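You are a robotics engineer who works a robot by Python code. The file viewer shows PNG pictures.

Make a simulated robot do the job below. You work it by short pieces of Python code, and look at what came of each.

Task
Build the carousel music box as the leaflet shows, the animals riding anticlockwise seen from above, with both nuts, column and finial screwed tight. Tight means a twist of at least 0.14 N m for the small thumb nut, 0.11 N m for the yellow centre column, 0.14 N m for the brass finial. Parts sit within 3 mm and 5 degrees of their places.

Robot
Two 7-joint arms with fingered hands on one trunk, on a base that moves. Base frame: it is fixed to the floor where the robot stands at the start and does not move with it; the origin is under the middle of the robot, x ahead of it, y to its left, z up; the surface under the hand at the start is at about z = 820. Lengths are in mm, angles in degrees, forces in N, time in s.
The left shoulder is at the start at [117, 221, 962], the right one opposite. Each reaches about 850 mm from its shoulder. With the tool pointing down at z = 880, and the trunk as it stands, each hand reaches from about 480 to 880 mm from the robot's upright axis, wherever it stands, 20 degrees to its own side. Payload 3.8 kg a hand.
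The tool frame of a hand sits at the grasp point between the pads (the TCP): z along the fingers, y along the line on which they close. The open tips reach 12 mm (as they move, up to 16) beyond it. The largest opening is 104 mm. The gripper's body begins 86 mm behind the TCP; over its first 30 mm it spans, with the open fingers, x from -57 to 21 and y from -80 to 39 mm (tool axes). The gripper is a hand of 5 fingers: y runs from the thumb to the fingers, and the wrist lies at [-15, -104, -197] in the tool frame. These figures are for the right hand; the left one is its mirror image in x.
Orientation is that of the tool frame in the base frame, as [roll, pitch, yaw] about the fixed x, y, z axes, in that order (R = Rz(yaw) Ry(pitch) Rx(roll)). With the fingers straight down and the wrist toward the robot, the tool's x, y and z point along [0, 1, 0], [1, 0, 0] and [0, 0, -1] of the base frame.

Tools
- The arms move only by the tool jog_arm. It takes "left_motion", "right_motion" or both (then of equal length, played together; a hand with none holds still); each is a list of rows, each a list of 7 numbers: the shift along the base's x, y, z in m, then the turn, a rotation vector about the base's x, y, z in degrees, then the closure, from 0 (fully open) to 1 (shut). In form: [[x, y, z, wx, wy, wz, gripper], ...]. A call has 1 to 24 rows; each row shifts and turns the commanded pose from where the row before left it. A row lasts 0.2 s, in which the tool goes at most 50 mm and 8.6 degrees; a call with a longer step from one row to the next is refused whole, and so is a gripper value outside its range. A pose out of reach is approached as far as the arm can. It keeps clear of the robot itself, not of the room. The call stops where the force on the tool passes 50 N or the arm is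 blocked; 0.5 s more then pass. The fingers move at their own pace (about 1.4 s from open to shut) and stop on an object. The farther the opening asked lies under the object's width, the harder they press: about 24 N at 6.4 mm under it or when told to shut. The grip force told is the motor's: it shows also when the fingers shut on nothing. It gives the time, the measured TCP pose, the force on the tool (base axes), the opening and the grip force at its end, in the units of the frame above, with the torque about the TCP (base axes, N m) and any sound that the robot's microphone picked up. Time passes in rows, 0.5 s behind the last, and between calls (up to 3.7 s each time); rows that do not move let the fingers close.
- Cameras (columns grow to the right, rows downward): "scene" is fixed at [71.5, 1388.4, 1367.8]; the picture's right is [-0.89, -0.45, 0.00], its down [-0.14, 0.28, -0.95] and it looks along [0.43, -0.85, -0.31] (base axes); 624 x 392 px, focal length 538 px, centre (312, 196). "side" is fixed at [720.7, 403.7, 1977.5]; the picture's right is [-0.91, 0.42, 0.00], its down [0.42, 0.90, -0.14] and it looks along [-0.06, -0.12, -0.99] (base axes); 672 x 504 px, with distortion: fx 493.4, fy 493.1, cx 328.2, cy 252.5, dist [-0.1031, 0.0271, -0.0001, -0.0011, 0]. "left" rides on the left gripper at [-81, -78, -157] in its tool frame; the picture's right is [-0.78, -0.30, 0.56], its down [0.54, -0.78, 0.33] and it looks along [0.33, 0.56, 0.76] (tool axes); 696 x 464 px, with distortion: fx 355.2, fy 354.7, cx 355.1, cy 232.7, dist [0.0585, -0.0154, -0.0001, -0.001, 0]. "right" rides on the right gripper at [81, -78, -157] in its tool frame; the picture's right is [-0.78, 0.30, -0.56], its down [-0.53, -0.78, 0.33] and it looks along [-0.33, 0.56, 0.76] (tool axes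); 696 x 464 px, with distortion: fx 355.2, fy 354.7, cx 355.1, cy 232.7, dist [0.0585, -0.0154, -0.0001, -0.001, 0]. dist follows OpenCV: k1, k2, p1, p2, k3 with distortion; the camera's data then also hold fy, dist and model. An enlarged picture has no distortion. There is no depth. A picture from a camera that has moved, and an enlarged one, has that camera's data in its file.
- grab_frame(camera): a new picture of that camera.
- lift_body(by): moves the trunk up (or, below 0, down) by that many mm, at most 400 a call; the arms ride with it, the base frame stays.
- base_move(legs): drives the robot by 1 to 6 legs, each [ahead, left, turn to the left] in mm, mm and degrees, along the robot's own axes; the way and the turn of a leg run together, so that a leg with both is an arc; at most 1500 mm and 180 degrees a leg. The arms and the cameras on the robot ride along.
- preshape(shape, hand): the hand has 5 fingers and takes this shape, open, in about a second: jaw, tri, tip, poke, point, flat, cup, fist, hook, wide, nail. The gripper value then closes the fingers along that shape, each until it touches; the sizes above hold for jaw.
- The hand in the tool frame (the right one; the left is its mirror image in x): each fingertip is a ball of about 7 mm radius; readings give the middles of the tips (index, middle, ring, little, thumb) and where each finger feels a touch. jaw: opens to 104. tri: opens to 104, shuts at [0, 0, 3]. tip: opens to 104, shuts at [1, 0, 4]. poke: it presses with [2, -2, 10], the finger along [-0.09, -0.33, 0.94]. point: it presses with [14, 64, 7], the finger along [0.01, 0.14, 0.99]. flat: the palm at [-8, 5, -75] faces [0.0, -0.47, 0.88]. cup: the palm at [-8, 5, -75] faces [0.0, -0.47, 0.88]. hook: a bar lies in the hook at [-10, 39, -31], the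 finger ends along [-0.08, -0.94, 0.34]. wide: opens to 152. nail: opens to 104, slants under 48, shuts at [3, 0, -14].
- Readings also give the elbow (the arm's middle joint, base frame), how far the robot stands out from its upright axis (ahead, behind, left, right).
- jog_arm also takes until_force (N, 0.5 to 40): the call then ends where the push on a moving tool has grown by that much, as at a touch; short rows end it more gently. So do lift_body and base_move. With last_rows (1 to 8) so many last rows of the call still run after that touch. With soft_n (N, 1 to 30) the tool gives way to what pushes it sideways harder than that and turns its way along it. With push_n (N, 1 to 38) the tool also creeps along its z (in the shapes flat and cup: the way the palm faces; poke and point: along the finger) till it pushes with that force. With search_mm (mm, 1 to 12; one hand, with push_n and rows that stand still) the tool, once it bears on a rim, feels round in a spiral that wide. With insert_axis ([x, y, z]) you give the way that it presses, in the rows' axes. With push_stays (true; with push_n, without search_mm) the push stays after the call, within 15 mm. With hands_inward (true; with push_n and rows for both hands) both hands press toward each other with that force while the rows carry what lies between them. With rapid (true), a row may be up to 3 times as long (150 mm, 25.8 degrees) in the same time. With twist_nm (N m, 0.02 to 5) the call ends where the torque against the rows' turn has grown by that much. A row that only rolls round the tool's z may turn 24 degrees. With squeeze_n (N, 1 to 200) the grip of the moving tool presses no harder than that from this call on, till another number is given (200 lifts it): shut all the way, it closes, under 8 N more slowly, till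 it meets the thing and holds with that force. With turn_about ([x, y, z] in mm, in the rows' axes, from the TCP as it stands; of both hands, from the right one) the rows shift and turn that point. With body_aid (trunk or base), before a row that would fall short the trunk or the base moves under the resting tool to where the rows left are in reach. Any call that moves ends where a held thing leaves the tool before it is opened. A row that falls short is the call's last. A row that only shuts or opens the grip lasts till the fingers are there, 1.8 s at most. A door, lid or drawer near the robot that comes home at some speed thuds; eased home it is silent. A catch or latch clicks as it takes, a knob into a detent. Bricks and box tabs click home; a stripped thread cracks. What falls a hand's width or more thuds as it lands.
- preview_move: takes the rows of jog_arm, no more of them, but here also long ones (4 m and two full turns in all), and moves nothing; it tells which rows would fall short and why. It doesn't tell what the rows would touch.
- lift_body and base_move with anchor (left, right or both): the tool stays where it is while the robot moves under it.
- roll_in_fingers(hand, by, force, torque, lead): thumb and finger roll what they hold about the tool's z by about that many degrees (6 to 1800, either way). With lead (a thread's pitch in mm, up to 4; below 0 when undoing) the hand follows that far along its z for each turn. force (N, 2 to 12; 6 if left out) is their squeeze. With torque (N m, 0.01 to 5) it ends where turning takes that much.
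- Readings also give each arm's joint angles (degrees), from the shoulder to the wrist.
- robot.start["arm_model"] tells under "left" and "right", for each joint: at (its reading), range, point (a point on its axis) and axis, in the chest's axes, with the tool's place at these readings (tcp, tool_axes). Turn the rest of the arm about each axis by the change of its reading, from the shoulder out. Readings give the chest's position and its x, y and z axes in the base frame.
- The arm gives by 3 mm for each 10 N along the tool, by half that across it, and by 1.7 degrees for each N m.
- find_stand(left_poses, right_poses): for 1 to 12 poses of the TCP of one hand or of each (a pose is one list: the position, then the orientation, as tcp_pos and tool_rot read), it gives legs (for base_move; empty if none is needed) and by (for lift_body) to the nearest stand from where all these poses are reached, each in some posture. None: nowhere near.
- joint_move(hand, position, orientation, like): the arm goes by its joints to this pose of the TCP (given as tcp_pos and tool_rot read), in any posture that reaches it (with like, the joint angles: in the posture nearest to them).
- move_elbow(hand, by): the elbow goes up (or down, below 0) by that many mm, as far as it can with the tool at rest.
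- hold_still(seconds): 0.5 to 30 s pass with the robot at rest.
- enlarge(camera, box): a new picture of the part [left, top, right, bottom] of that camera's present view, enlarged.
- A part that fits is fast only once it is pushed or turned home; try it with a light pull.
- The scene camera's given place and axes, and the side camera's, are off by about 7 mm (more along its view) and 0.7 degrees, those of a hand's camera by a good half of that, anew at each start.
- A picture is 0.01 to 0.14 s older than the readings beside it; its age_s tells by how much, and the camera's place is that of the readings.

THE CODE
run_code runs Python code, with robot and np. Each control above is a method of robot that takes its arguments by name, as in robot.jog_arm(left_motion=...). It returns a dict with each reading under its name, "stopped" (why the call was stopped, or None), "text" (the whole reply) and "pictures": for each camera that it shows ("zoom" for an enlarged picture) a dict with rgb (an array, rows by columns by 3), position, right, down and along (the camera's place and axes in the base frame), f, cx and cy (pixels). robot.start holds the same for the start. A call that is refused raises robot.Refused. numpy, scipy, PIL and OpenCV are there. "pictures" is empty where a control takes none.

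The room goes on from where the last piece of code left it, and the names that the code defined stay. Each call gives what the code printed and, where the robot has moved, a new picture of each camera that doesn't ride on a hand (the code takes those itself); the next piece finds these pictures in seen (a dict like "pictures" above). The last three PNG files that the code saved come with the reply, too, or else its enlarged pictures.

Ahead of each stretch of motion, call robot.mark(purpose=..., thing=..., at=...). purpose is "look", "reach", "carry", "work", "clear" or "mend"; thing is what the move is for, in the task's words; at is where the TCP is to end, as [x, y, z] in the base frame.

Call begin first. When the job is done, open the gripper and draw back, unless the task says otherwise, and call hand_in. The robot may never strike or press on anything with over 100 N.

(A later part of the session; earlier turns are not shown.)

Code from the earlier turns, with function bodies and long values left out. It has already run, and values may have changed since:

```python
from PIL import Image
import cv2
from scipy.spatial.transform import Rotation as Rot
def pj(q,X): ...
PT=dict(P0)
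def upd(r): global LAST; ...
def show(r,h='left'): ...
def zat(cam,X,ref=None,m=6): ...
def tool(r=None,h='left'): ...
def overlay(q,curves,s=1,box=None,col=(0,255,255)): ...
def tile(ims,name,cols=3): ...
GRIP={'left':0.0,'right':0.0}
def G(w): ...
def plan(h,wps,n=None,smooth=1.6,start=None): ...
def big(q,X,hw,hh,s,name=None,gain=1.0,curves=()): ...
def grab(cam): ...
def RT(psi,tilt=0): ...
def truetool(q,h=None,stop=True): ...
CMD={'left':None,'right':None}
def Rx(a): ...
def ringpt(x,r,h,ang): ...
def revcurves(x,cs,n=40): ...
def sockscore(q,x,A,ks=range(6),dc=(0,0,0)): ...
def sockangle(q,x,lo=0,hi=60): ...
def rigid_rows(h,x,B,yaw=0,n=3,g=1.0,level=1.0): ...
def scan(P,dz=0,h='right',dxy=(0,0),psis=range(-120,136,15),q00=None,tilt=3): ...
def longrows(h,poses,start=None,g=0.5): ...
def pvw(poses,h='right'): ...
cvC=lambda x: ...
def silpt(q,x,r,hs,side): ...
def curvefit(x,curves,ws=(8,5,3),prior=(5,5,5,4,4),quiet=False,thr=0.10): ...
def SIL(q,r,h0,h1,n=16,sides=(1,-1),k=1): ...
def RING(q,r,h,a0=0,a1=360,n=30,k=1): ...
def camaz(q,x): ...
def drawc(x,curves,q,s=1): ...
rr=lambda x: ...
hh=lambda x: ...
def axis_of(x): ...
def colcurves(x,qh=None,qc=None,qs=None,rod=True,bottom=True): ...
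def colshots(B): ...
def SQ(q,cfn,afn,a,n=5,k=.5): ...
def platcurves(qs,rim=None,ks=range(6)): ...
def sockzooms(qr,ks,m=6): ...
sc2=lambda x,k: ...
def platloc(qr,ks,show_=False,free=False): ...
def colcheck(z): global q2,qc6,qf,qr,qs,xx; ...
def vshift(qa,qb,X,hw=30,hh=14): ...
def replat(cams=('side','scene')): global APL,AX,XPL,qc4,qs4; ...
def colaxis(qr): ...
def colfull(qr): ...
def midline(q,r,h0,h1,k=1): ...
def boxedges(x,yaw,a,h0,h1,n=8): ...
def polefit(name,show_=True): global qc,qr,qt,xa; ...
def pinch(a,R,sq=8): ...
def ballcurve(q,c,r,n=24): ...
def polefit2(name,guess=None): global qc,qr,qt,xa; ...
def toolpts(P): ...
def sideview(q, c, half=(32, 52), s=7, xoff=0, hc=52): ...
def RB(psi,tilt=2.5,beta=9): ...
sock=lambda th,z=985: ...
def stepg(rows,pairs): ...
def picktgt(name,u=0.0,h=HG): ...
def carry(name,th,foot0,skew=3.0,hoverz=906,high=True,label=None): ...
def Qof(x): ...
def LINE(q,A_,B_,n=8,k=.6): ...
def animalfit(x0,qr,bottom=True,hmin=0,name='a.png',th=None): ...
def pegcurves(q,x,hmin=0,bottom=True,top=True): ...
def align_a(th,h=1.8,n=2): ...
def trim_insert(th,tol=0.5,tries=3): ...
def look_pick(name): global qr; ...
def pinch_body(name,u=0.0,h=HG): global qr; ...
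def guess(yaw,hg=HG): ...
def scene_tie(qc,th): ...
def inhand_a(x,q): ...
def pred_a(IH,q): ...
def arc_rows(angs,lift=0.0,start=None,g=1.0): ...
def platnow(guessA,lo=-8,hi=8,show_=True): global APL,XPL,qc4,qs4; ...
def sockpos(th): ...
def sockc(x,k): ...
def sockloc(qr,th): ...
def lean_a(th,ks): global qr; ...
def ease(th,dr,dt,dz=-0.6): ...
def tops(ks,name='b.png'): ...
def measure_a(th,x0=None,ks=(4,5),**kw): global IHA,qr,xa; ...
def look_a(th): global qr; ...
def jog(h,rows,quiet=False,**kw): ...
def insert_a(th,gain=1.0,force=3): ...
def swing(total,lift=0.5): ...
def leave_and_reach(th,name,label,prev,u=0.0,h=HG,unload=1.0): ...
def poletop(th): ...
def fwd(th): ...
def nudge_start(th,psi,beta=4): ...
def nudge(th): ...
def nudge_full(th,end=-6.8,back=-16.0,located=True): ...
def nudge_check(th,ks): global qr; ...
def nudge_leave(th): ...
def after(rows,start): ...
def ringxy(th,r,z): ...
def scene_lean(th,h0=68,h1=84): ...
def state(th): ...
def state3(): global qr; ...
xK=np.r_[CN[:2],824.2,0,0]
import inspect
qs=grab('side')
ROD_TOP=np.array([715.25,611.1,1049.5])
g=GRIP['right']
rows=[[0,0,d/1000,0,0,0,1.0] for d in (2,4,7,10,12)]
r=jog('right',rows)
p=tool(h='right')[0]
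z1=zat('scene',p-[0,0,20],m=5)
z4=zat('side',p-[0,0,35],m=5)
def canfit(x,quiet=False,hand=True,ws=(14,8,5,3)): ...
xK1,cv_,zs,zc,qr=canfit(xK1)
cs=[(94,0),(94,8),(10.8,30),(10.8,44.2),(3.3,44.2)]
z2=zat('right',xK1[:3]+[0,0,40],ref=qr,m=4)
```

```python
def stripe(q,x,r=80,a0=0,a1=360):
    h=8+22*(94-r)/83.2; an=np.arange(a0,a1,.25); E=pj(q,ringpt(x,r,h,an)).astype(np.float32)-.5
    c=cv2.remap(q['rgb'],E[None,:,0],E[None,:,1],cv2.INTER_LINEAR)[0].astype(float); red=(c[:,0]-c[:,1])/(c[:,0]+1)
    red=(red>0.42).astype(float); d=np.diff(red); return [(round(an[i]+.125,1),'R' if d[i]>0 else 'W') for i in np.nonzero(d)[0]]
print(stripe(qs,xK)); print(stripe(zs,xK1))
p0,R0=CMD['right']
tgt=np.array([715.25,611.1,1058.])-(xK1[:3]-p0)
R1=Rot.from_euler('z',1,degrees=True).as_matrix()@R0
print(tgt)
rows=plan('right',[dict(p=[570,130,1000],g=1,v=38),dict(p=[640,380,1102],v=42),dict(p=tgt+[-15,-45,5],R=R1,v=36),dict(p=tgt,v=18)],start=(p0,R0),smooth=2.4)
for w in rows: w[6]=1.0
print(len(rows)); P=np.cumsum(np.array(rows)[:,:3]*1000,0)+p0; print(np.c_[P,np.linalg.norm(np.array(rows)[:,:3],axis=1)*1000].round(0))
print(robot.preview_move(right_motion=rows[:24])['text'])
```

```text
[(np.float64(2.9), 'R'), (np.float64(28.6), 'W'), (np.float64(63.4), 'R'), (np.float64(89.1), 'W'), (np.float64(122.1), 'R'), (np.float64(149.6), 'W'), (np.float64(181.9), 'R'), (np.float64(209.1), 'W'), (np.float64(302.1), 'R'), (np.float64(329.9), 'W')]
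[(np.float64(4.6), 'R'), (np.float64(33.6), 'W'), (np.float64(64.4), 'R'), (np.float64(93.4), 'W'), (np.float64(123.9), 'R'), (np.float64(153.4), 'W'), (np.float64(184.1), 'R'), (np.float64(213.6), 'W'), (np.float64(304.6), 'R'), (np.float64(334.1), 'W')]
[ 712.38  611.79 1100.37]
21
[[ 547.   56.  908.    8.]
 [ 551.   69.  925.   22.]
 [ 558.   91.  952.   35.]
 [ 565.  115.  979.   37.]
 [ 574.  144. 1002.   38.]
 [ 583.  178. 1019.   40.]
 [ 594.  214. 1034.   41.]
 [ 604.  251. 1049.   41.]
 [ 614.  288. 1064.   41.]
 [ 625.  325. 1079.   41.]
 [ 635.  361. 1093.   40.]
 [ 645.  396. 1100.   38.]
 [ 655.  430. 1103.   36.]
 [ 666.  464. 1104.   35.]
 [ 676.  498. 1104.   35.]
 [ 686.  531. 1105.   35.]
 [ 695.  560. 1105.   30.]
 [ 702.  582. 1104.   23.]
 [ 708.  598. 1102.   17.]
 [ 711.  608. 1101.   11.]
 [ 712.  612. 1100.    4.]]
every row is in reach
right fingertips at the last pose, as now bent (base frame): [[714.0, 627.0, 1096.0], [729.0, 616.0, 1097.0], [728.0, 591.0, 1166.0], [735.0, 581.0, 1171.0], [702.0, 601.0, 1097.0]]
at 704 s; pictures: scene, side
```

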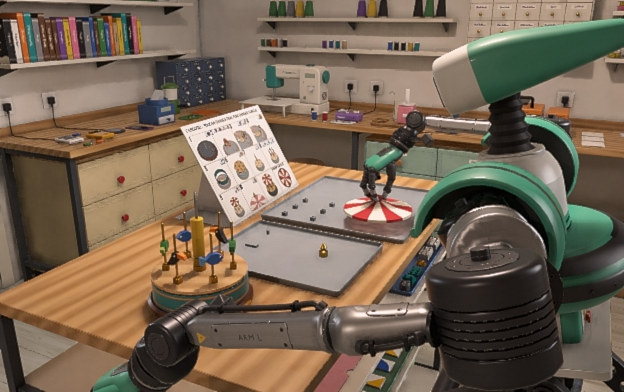

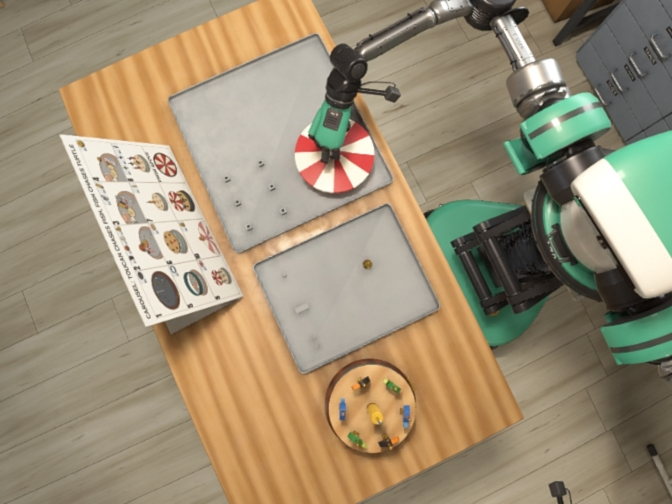

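```python
R1=Rot.from_euler('z',-1.8,degrees=True).as_matrix()@R0
rows=plan('right',[dict(p=[570,130,1000],g=1,v=38),dict(p=[640,380,1104],v=42),dict(p=tgt+[-15,-45,7],R=R1,v=36),dict(p=tgt+[1,0,0.5],v=18)],start=(p0,R0),smooth=2.4)
for w in rows: w[6]=1.0
r=jog('right',rows)
xK2=np.r_[tool(h='right')[0]+[2.1,-0.4,-40.9],0,0]
xK2,cv_,zs,zc,qr=canfit(xK2)
z3=zat('scene',ROD_TOP+[0,0,10])
tile([drawc(xK2,cv_,zc),drawc(xK2,cv_,zs),overlay(qr,revcurves(xK2,cs)),Image.fromarray(z3['rgb'])],'a.png',2)
print(truetool(qr)[0], tool(h='right')[0], stripe(zs,xK2))
```

```text
t 708.3 stop: None | pos [713.0, 612.0, 1098.9] rot [178.9, -0.4, 133.1] F [-0.6, -0.4, -0.2] M [0.0, 0.0, 0.0] w 12.0 g 11.7
  > right_touch: [[4.5, 7.7, 3.1], [-6.9, 10.6, 2.4], -, -, [-0.1, -9.9, 2.5]]
  read-cmd [-0.38  0.21 -1.97]
fit [ 716.22  610.84 1058.52    0.27    1.21] +- [0.03 0.04 0.05 0.04 0.04] [('sc', 49, -0.0), ('sc', 47, -0.05), ('sc', 14, 0.02), ('sc', 13, -0.12), ('si', 88, -0.0)]
[ 713.38  613.14 1099.91] [ 713.   612.  1098.9] [(np.float64(0.4), 'R'), (np.float64(30.1), 'W'), (np.float64(60.6), 'R'), (np.float64(90.1), 'W'), (np.float64(120.6), 'R'), (np.float64(150.4), 'W'), (np.float64(240.6), 'R'), (np.float64(269.9), 'W'), (np.float64(300.6), 'R'), (np.float64(330.1), 'W')]
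at 708 s; pictures: scene, side, a.png
```

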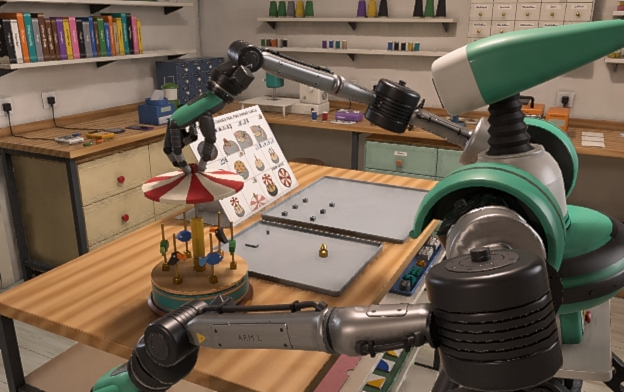

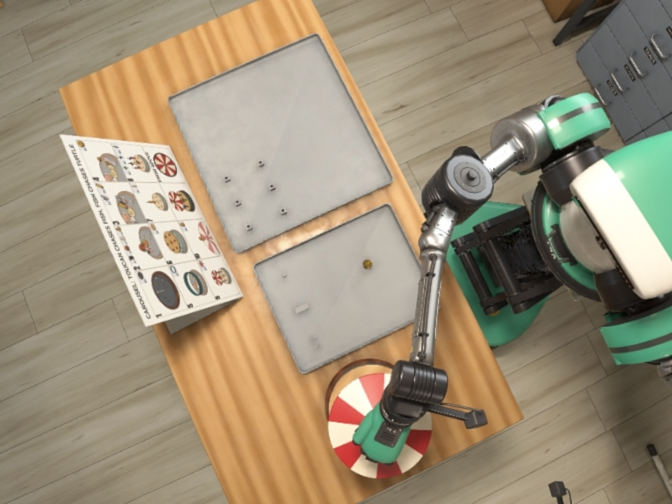

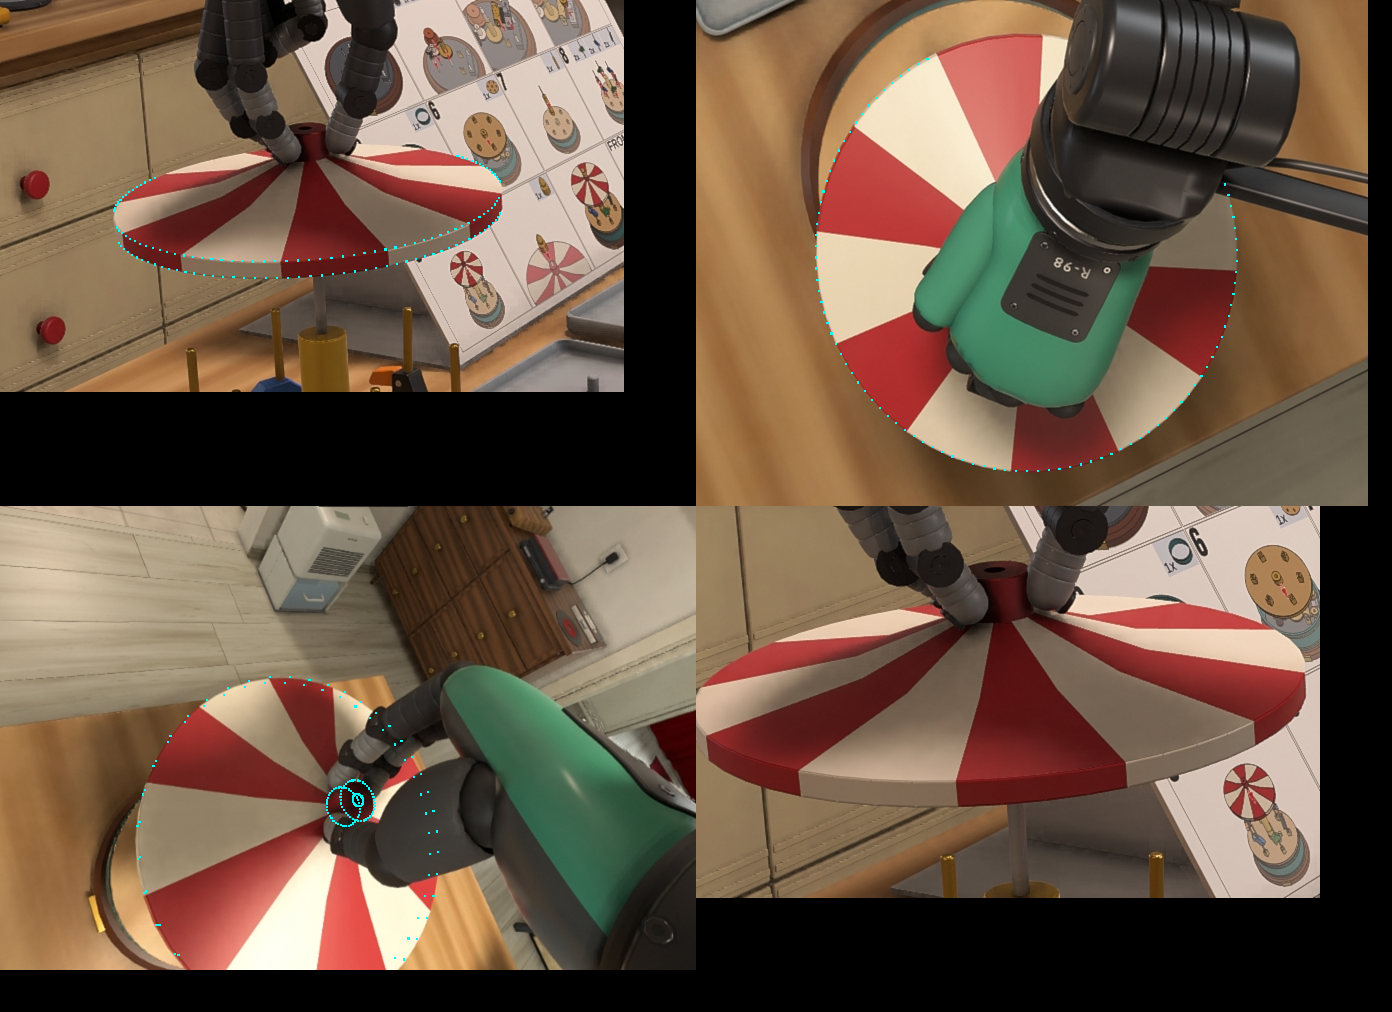

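```python
rows=rigid_rows('right',xK2,[715.2,611.1,1053.5],yaw=1.5,n=3)
print(np.array(rows).sum(0))
r=jog('right',rows+[[0,0,0,0,0,0,1.0]])
xK3=np.array([715.2,611.1,1053.5,0,0.])
xK3,cv_,zs,zc,qr=canfit(xK3,ws=(8,5,3))
print(truetool(qr)[0], tool(h='right')[0], stripe(zs,xK3)[:4])
```

```text
[-0.   -0.   -0.01  1.22 -0.25  1.5   3.  ]
t 709.5 stop: None | pos [713.4, 612.2, 1094.7] rot [178.1, -1.0, 134.5] F [-0.4, -0.7, -1.6] M [0.01, 0.01, 0.01] w 12.0 g 11.8
  > right_touch: [[5.0, 7.8, 3.8], [-7.0, 10.5, 2.3], -, -, [-0.9, -11.0, 2.2]]
  read-cmd [ 1.24  1.09 -1.15]
fit [ 716.37  610.85 1053.42   -0.03    0.11] +- [0.03 0.04 0.05 0.03 0.04] [('sc', 49, -0.01), ('sc', 47, -0.0), ('sc', 14, 0.0), ('sc', 14, -0.08), ('si', 88, 0.0)]
[ 714.86  611.72 1094.79] [ 713.4  612.2 1094.7] [(np.float64(1.9), 'R'), (np.float64(31.4), 'W'), (np.float64(61.6), 'R'), (np.float64(91.4), 'W')]
at 709 s; pictures: scene, side, 1515_zoom.png, 1516_zoom.png
```

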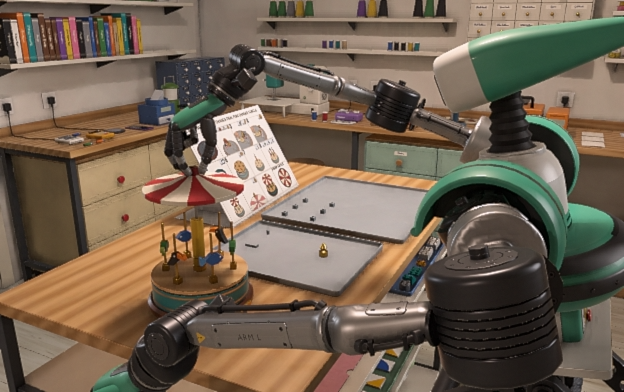

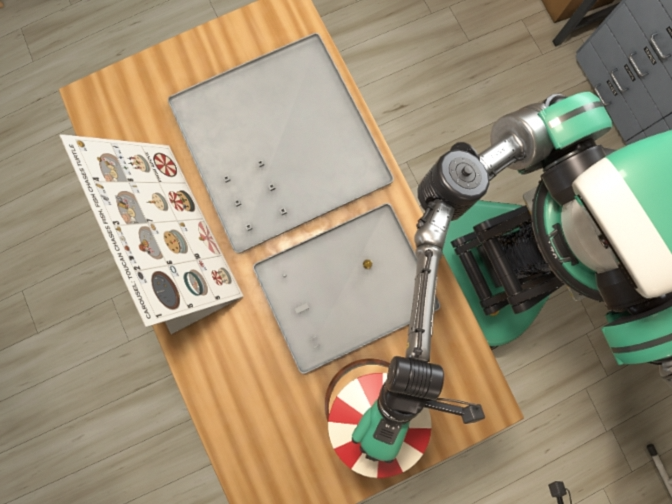

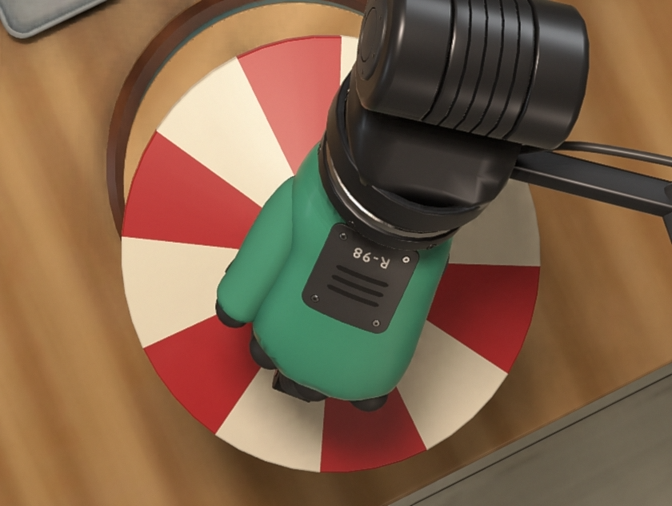

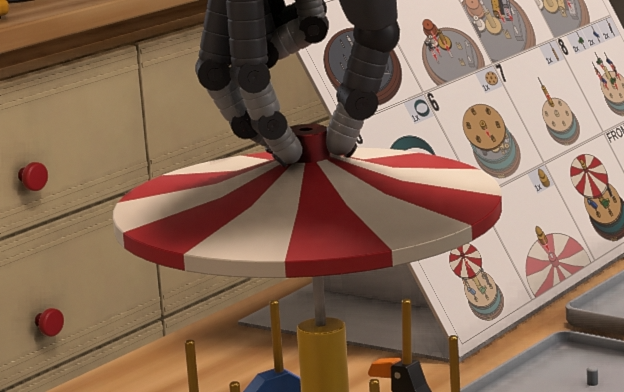

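```python
rows=[[-0.0011,0.00025,-0.0005,0,0,0,1.0],[0,0,-0.0015,0,0,0,1.0]]+[[0,0,-0.002,0,0,0,1.0]]*6
r=jog('right',rows,until_force=3)
xK4=np.r_[xK3[:3]+[-1.1,.25,0]+[0,0,tool(h='right')[0][2]-1094.7],0,0]
xK4,cv_,zs,zc,qr=canfit(xK4,ws=(8,5,3))
print(truetool(qr)[0], tool(h='right')[0], stripe(zs,xK4)[:4])
tile([drawc(xK4,cv_,zc),drawc(xK4,cv_,zs)],'a.png',2)
```

```text
t 711.6 stop: None | pos [711.8, 611.9, 1082.1] rot [178.2, -0.8, 134.4] F [0.0, 1.1, -1.0] M [-0.03, 0.02, -0.02] w 11.9 g 12.6
  > right_touch: [[4.4, 7.9, 4.9], [-6.7, 9.8, 3.5], -, -, [-0.8, -10.4, 3.3]]
  read-cmd [0.74 0.54 0.25]
fit [ 714.74  610.34 1039.07   -0.03   -0.49] +- [0.03 0.03 0.05 0.04 0.04] [('sc', 47, -0.12), ('sc', 49, 0.13), ('sc', 14, 0.02), ('sc', 14, -0.08), ('si', 89, 0.01)]
[ 713.58  612.45 1081.6 ] [ 711.8  611.9 1082.1] [(np.float64(3.9), 'R'), (np.float64(33.4), 'W'), (np.float64(63.9), 'R'), (np.float64(93.4), 'W')]
at 712 s; pictures: scene, side, a.png
```

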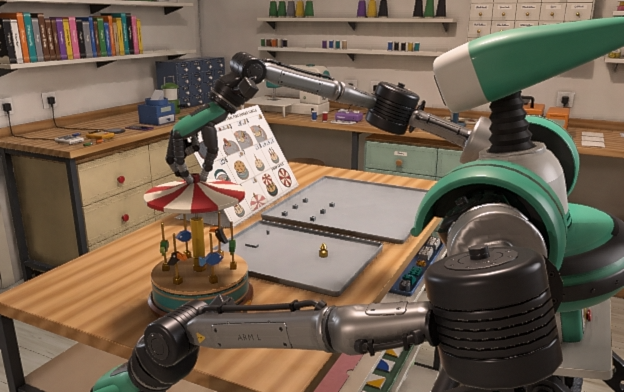

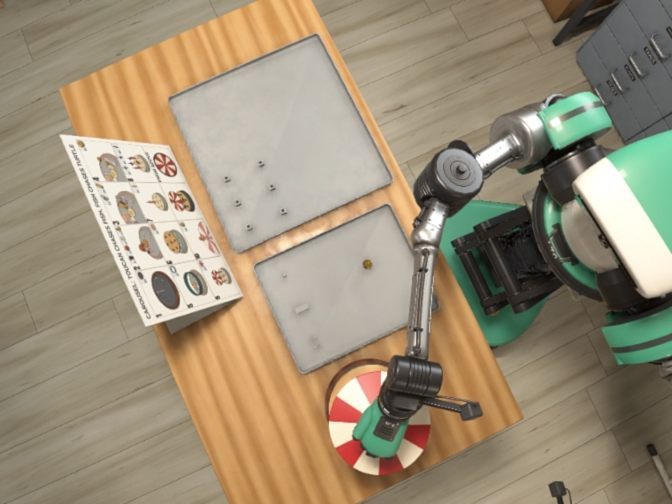

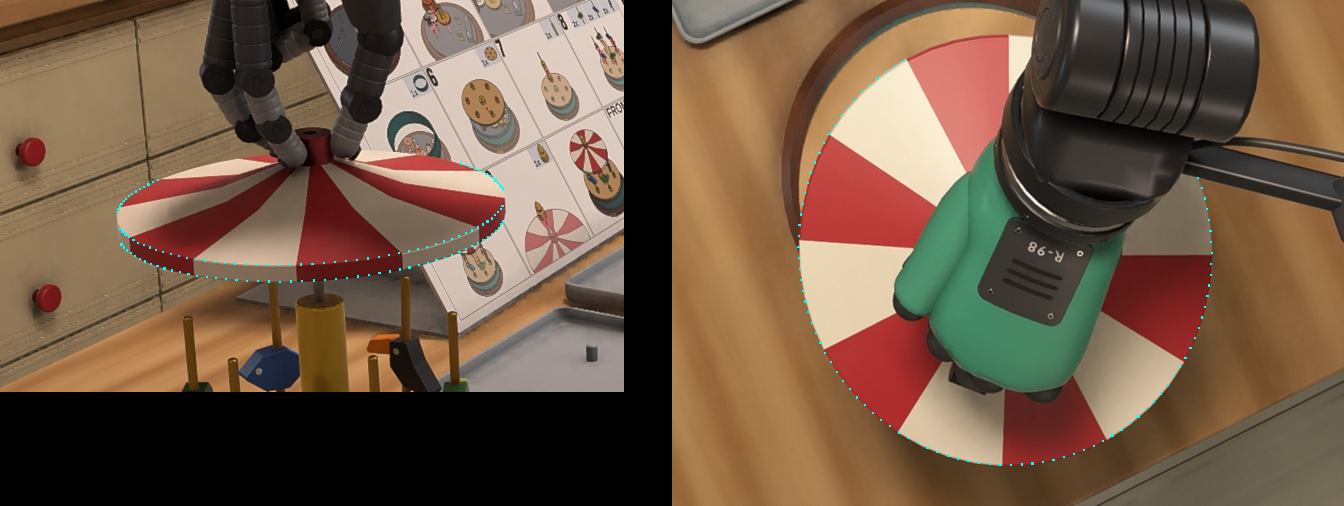

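```python
ds=[2,3,4,4,4,4,4,4,4,3,2,2,1.5,1.5,1.5,1,1,1,1]
rows=[[0,0,-d/1000,0,0,0,1.0] for d in ds]
for i in range(3): rows[i][0]=0.0004/3; rows[i][1]=0.0006/3; rows[i][5]=-0.4
z_=tool(h='right')[0][2]
r=jog('right',rows,until_force=4)
xK5=np.r_[715.2,611.0,xK4[2]+tool(h='right')[0][2]-z_,0,0]
xK5,cv_,zs,zc,qr=canfit(xK5,ws=(8,5,3))
print(truetool(qr)[0], tool(h='right')[0], stripe(zs,xK5)[:4])
z1=zat('scene',xK5[:3]+[0,0,25]); z2=zat('right',xK5[:3]+[0,0,44],ref=qr,m=4)
tile([drawc(xK5,cv_,zc),drawc(xK5,cv_,zs),Image.fromarray(z1['rgb']),Image.fromarray(z2['rgb'])],'a.png',2)
```

```text
t 715.9 stop: stopped in row 19 (right hand): the force on the tool changed by as much as was asked; the commanded pose now lies on the row's line, as far along as the tool got | pos [711.5, 612.5, 1036.5] rot [178.1, -0.9, 133.7] F [1.2, -0.1, 1.4] M [-0.03, 0.03, -0.01] w 12.4 g 12.1
  > right_touch: [[6.3, 5.9, 4.2], [-6.7, 9.7, 2.6], -, -, [-1.1, -10.1, 2.3]]
  read-cmd [0. 0. 0.]
fit [715.17 611.55 995.18   0.04  -0.14] +- [0.03 0.03 0.05 0.04 0.04] [('sc', 50, -0.1), ('sc', 48, 0.04), ('sc', 14, 0.01), ('sc', 14, -0.05), ('si', 90, 0.01)]
[ 711.59  613.49 1037.2 ] [ 711.5  612.5 1036.5] [(np.float64(2.6), 'R'), (np.float64(32.4), 'W'), (np.float64(62.6), 'R'), (np.float64(92.4), 'W')]
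at 716 s; pictures: scene, side, a.png
```

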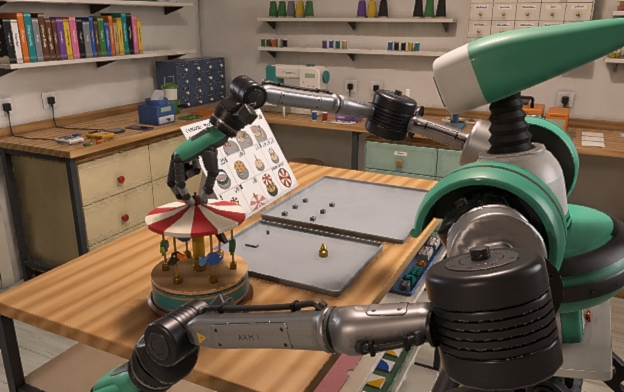

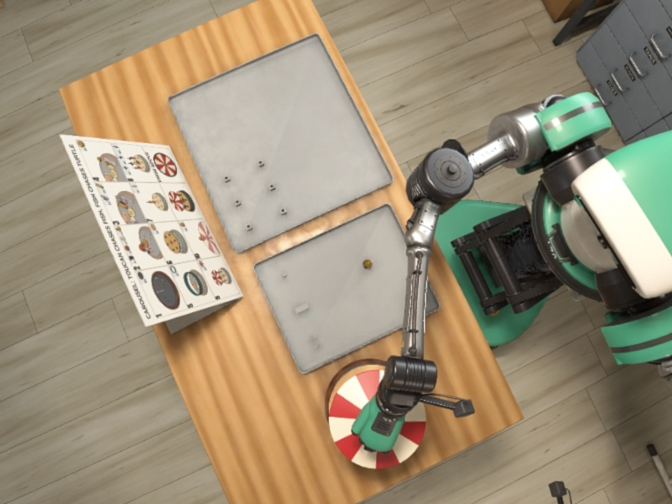

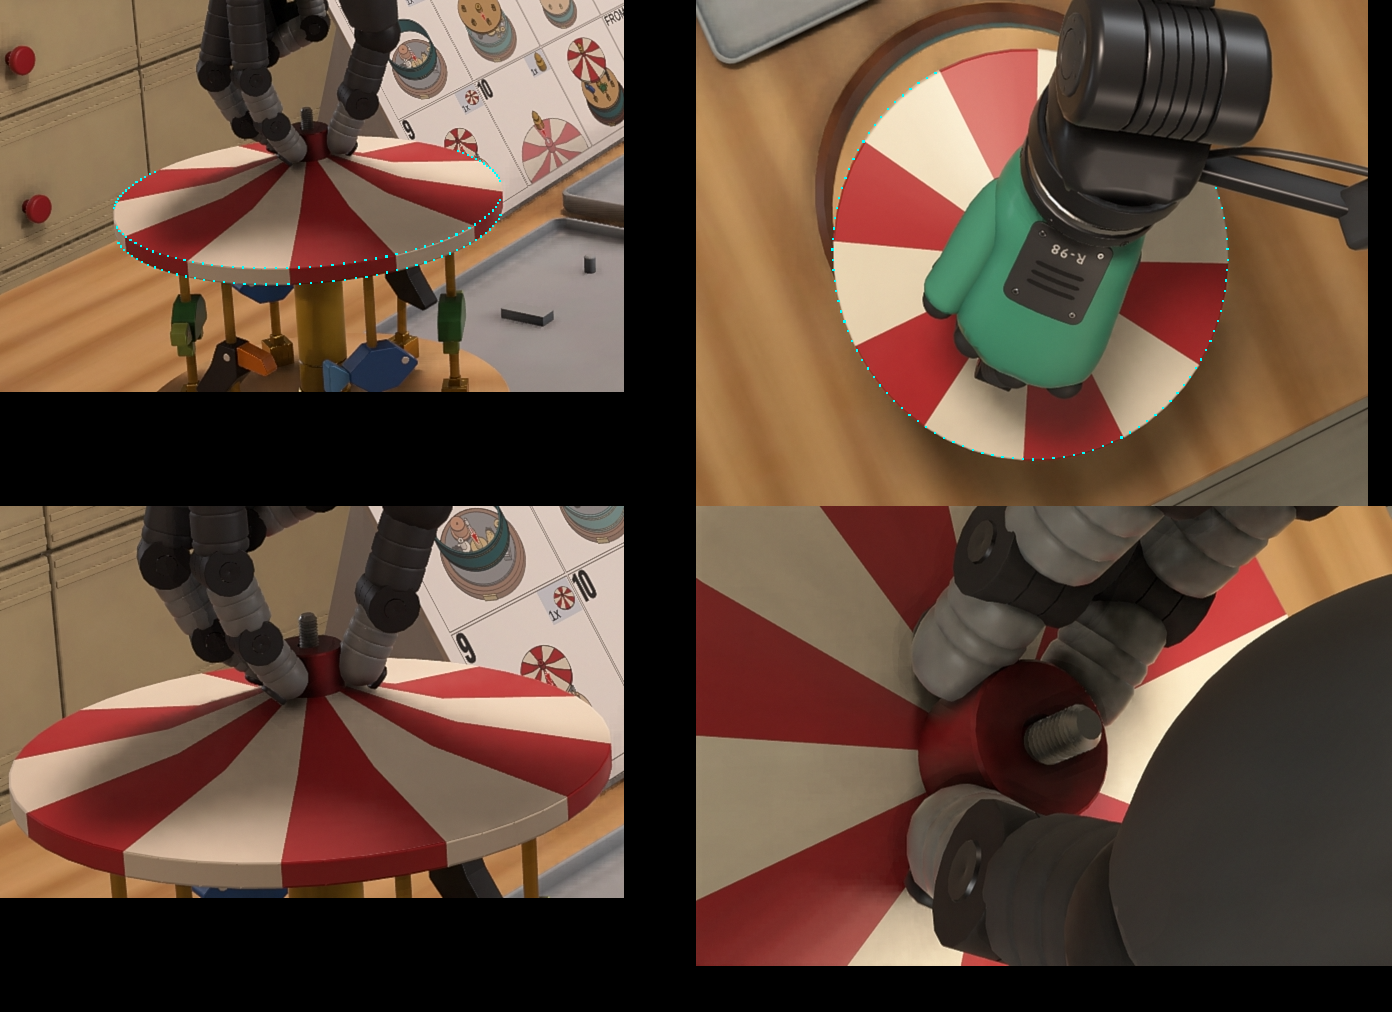

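```python
F0=np.array([585.3,317.2,824.2])
zf1=zat('scene',F0+[0,0,15]); zf2=zat('side',F0+[0,0,15])
prof=[(10.8,0),(10.8,12),(8.7,21),(1,34)]
xF=np.r_[F0,0,0]
a,_=big(zf1,F0+[0,0,16],55,60,7,curves=revcurves(xF,prof,20)); b,_=big(zf2,F0+[0,0,16],55,60,7,curves=revcurves(xF,prof,20))
tile([a,b],'a.png',2)
print(PT['finial'])
```

```text
[585.31 317.19 858.22]
at 716 s; pictures: a.png
```

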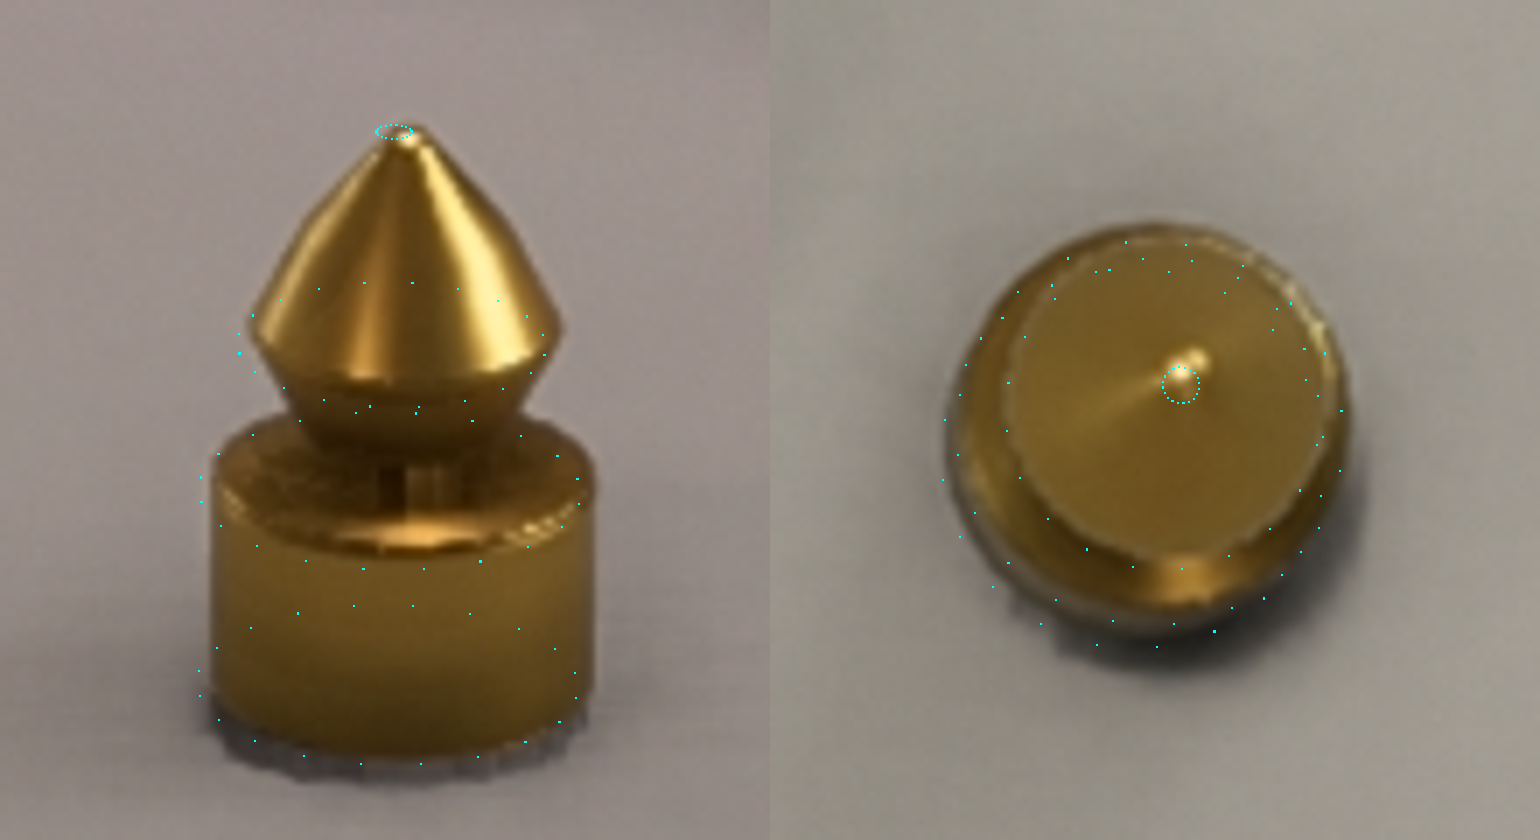

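```python
ac=camaz(zf1,xF); asd=camaz(zf2,xF)
cv_=SIL(zf1,10.7,1.5,11.5)+RING(zf1,10.7,0,ac-50,ac+50,20,k=.6)+RING(zf2,10.7,12.6,asd+110,asd+250,30,k=.7)+RING(zf2,8.6,21,0,360,40,k=.4)
xF=curvefit(np.r_[F0+[0,-.8,0],0,0],cv_,ws=(4,3,2),prior=(3,3,.3,.2,.2))
prof=[(10.7,0),(10.7,12.6),(8.6,21),(1,34)]
a,_=big(zf1,F0+[0,0,16],55,60,7,curves=revcurves(xF,prof,20)); b,_=big(zf2,F0+[0,0,16],55,60,7,curves=revcurves(xF,prof,20))
tile([a,b],'a.png',2)
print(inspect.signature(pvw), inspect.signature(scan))
for psi in (20,30,45,60):
    print(psi, pvw([(np.array([700,590,1090.]),RT(45,1.5)),(np.array([585,317,900.]),RT(psi,2)),(np.array([585,317,836.]),RT(psi,2)),(np.array([600,350,950.]),RT(psi,2)),(np.array([715,611,1080.]),RT(psi,2)),(np.array([715,611,1050.]),RT(psi,2))]))
```

```text
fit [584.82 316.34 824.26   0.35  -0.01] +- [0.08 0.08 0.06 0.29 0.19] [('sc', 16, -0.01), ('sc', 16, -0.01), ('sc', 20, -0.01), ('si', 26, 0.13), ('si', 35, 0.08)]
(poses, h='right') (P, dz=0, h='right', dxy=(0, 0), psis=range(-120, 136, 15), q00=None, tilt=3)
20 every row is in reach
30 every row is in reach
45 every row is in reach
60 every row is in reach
at 716 s; pictures: scene, side, a.png
```

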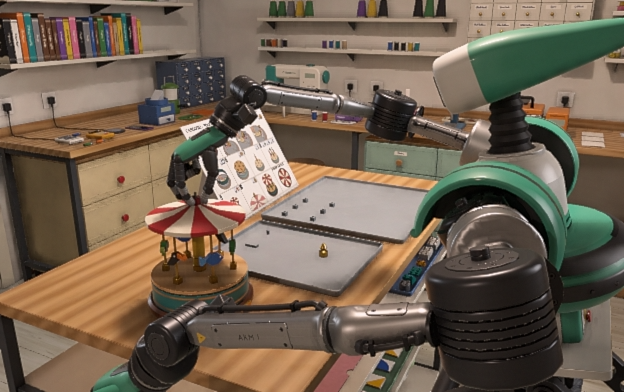

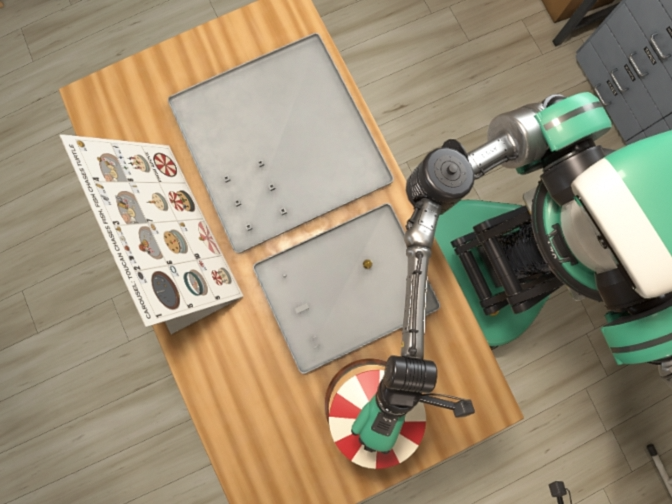

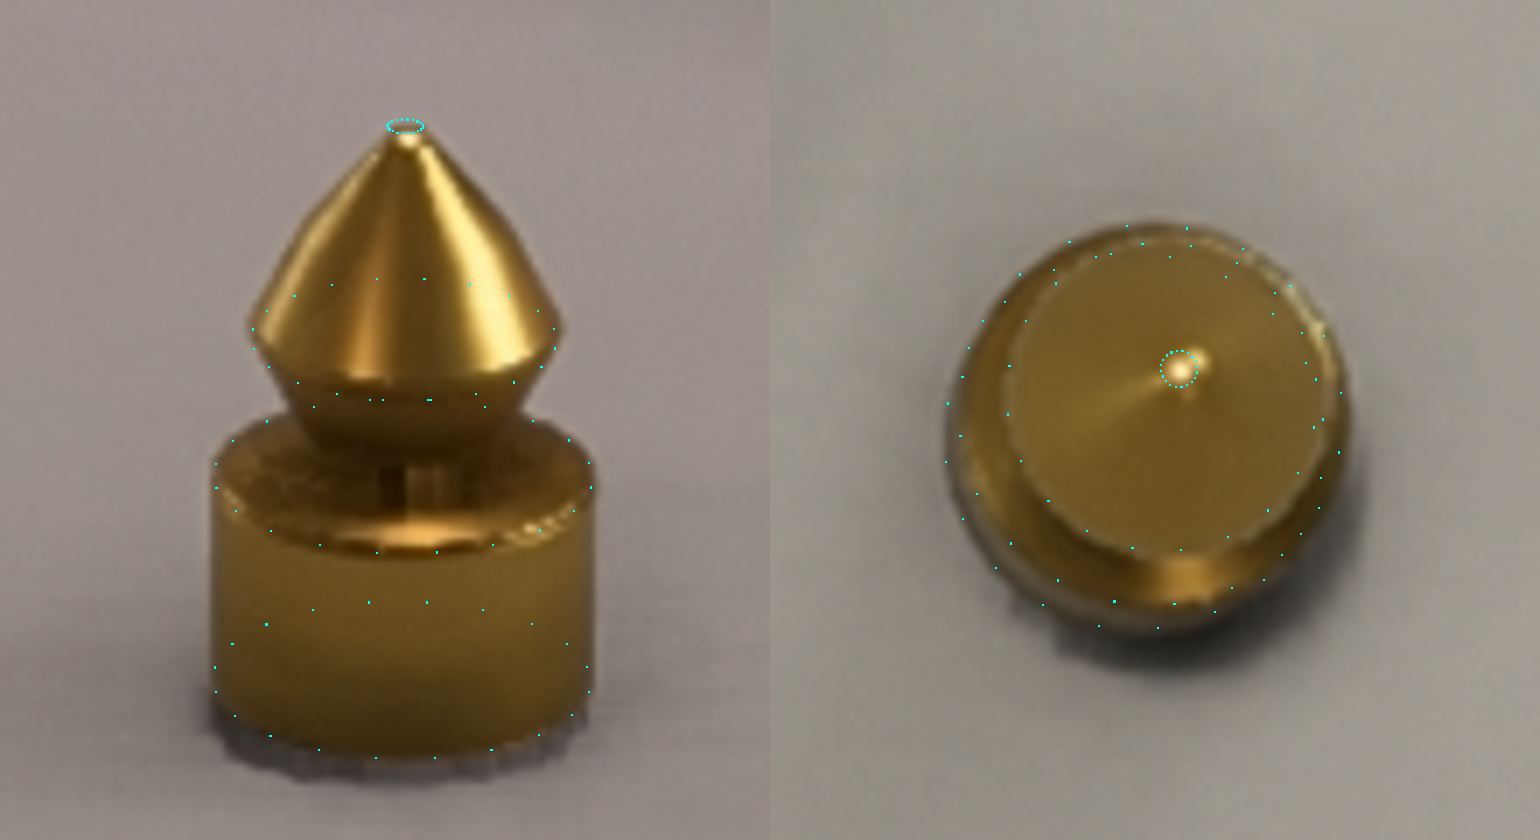

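```python
xF=np.array([584.85,316.3,824.2,0,0])
p0,R0=CMD['right']
robot.mark(purpose='clear',thing='canopy',at=[712,612,1075])
rows=[[0,0,0,0,0,0,G(34)],[0,0,0,0,0,0,G(34)]]
r=jog('right',rows)
print(r['right_fingertips'])
```

```text
t 717.7 stop: None | pos [711.8, 612.5, 1036.1] rot [178.1, -1.0, 133.6] F [-0.5, 0.2, -0.3] M [0.01, 0.0, 0.01] w 33.4 g 0.0
  > left_mean force: [-0.14, -0.16, -0.03]
  read-cmd [ 0.3  0.  -0.4]
[[9.2, 23.9, 4.4], [-8.4, 23.4, 4.7], [-26.1, -7.7, -55.6], [-36.1, -7.5, -62.1], [-0.2, -24.9, 3.0]]
at 718 s; pictures: scene, side
```

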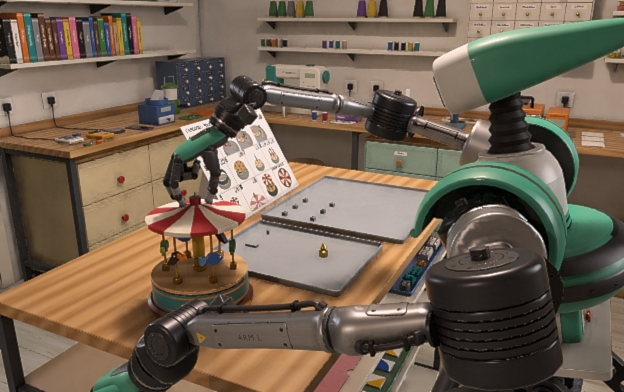

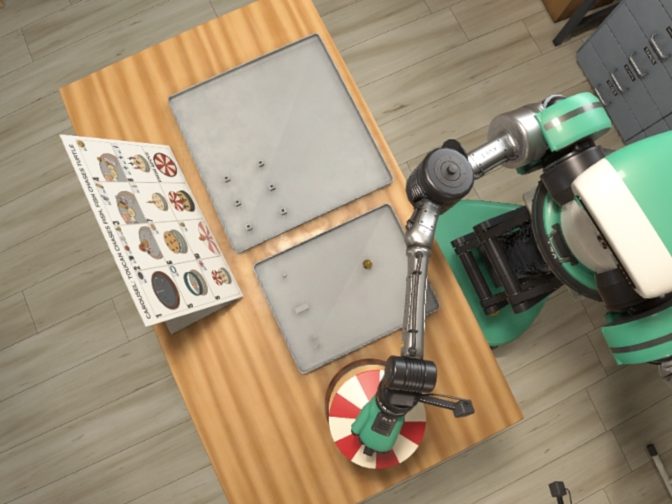

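```python
robot.mark(purpose='reach',thing='finial',at=[584.8,316.3,836])
p0,R0=CMD['right']
RF=RT(42,1.8)
rows=plan('right',[dict(d=[0,0,42],v=16),dict(p=[660,490,1068],v=42,R=RF),dict(p=[590,330,930],v=45),dict(p=[584.5,316.0,886],v=26)],start=(p0,R0),smooth=1.6)
rows=stepg(rows,[(0,34)])
P=np.cumsum(np.array(rows)[:,:3]*1000,0)+p0; print(P.round(0).tolist())
r=jog('right',rows)
r=upd(robot.preshape(shape='tip',hand='right')); GRIP['right']=0.0; show(r,'right'); print(r['right_fingertips'])
qr=grab('right'); z2=zat('right',xF[:3]+[0,0,15],ref=qr,m=6)
tile([overlay(qr,revcurves(xF,prof,12)),overlay(z2,revcurves(xF,prof,20))],'a.png',2)
print(truetool(qr)[0])
```

```text
[[712.0, 612.0, 1041.0], [712.0, 612.0, 1054.0], [711.0, 612.0, 1069.0], [705.0, 596.0, 1076.0], [691.0, 563.0, 1074.0], [675.0, 526.0, 1071.0], [660.0, 491.0, 1063.0], [647.0, 460.0, 1042.0], [633.0, 429.0, 1016.0], [620.0, 399.0, 989.0], [607.0, 368.0, 963.0], [595.0, 340.0, 937.0], [588.0, 325.0, 913.0], [585.0, 318.0, 893.0], [584.0, 316.0, 886.0]]
t 721.1 stop: None | pos [584.7, 317.5, 887.1] rot [178.1, -0.2, 131.9] F [0.1, -0.6, 0.8] M [0.0, 0.0, -0.01] w 33.2 g 0.0
  read-cmd [0.2 1.5 1.1]
t 722.0 stop: None | pos [584.9, 317.6, 887.6] rot [178.1, -0.2, 131.9] F [-0.2, -0.3, 0.1] M [0.02, -0.01, 0.0] w 94.9 g 0.1
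[[-0.6, 54.5, 3.4], [-8.8, -5.1, -43.2], [-26.1, -7.7, -55.6], [-37.3, -9.0, -62.0], [-0.2, -59.0, 2.7]]
[587.82 316.34 887.88]
at 722 s; pictures: scene, side, a.png
```

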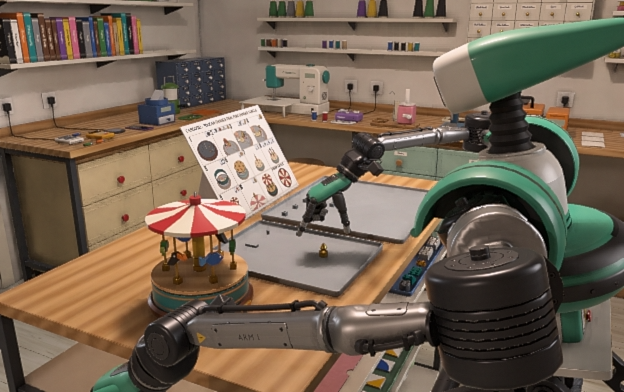

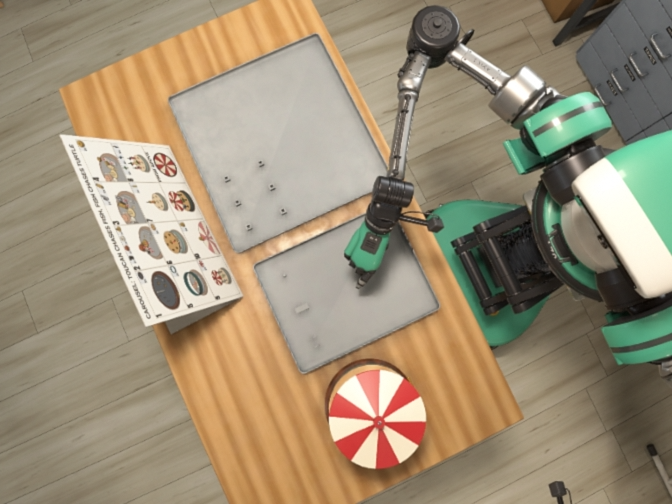

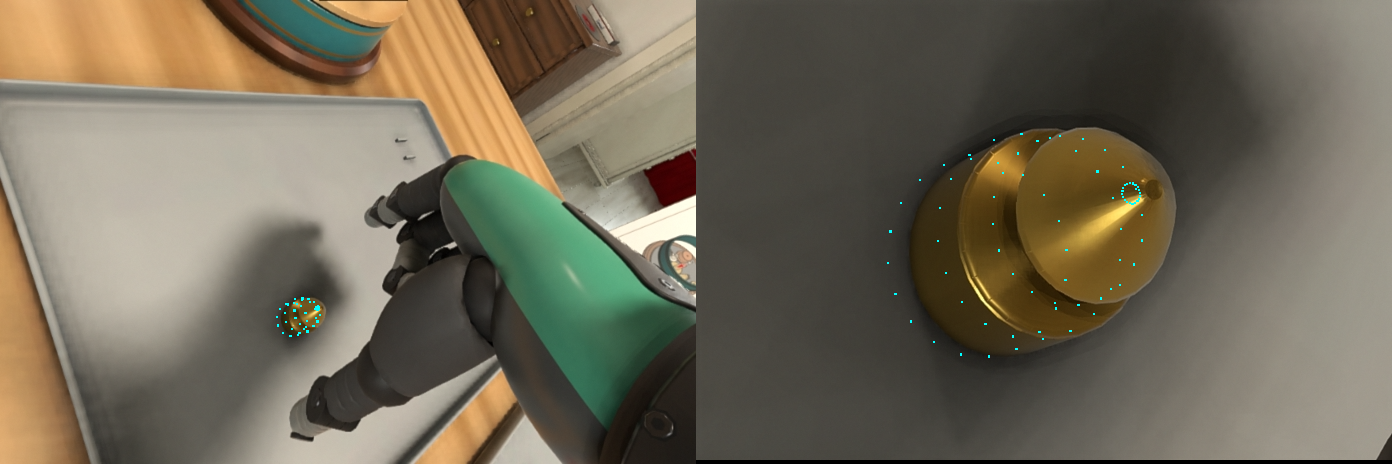

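```python
def finfit(x,qr,prior=(4,4,.3,.2,.2),ws=(14,8,4,3),quiet=False,sil=True):
    z2=zat('right',x[:3]+[0,0,15],ref=qr,m=5); az=camaz(z2,x)
    cv_=RING(z2,10.9,0.2,az-45,az+45,24)+RING(z2,8.65,21.2,0,360,50)+RING(z2,10.9,12.3,az-70,az+70,24,k=.5)
    if sil: cv_+=SIL(z2,10.9,1.5,11)
    x1=curvefit(x,cv_,ws=ws,prior=prior,quiet=quiet); return x1,cv_,z2
xFh,cv_,z2=finfit(xF+[2.5,0,0,0,0],qr)
pt,Rt=truetool(qr); print('finial in tool',Rt.T@(xFh[:3]+[0,0,7]-pt),'world offset',xFh[:3]-pt, 'tool z',Rt[:,2])
im1=drawc(xFh,cv_,z2)
xK6,cvk,zs,zc,_=canfit(xK5,ws=(5,3))
print(stripe(zs,xK6)[:4])
z1=zat('scene',np.array([715,611,935.]),m=4)
tile([im1,Image.fromarray(z1['rgb']),Image.fromarray(zs['rgb'])],'a.png',2)
```

```text
fit [584.25 315.77 830.92  -1.02   0.09] +- [0.32 0.06 0.69 0.26 0.19] [('ri', 24, 0.02), ('ri', 50, 0.08), ('ri', 24, 0.01), ('ri', 16, -0.15), ('ri', 16, 0.17)]
finial in tool [ 1.87 -4.67 49.83] world offset [ -3.57  -0.57 -56.95] tool z [ 0.02  0.02 -1.  ]
fit [715.13 611.55 995.23   0.04  -0.08] +- [0.03 0.03 0.04 0.03 0.03] [('sc', 50, -0.1), ('sc', 50, 0.03), ('sc', 14, 0.01), ('sc', 14, -0.05), ('si', 89, 0.01)]
[(np.float64(2.6), 'R'), (np.float64(32.1), 'W'), (np.float64(62.4), 'R'), (np.float64(92.1), 'W')]
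at 722 s; pictures: a.png
```

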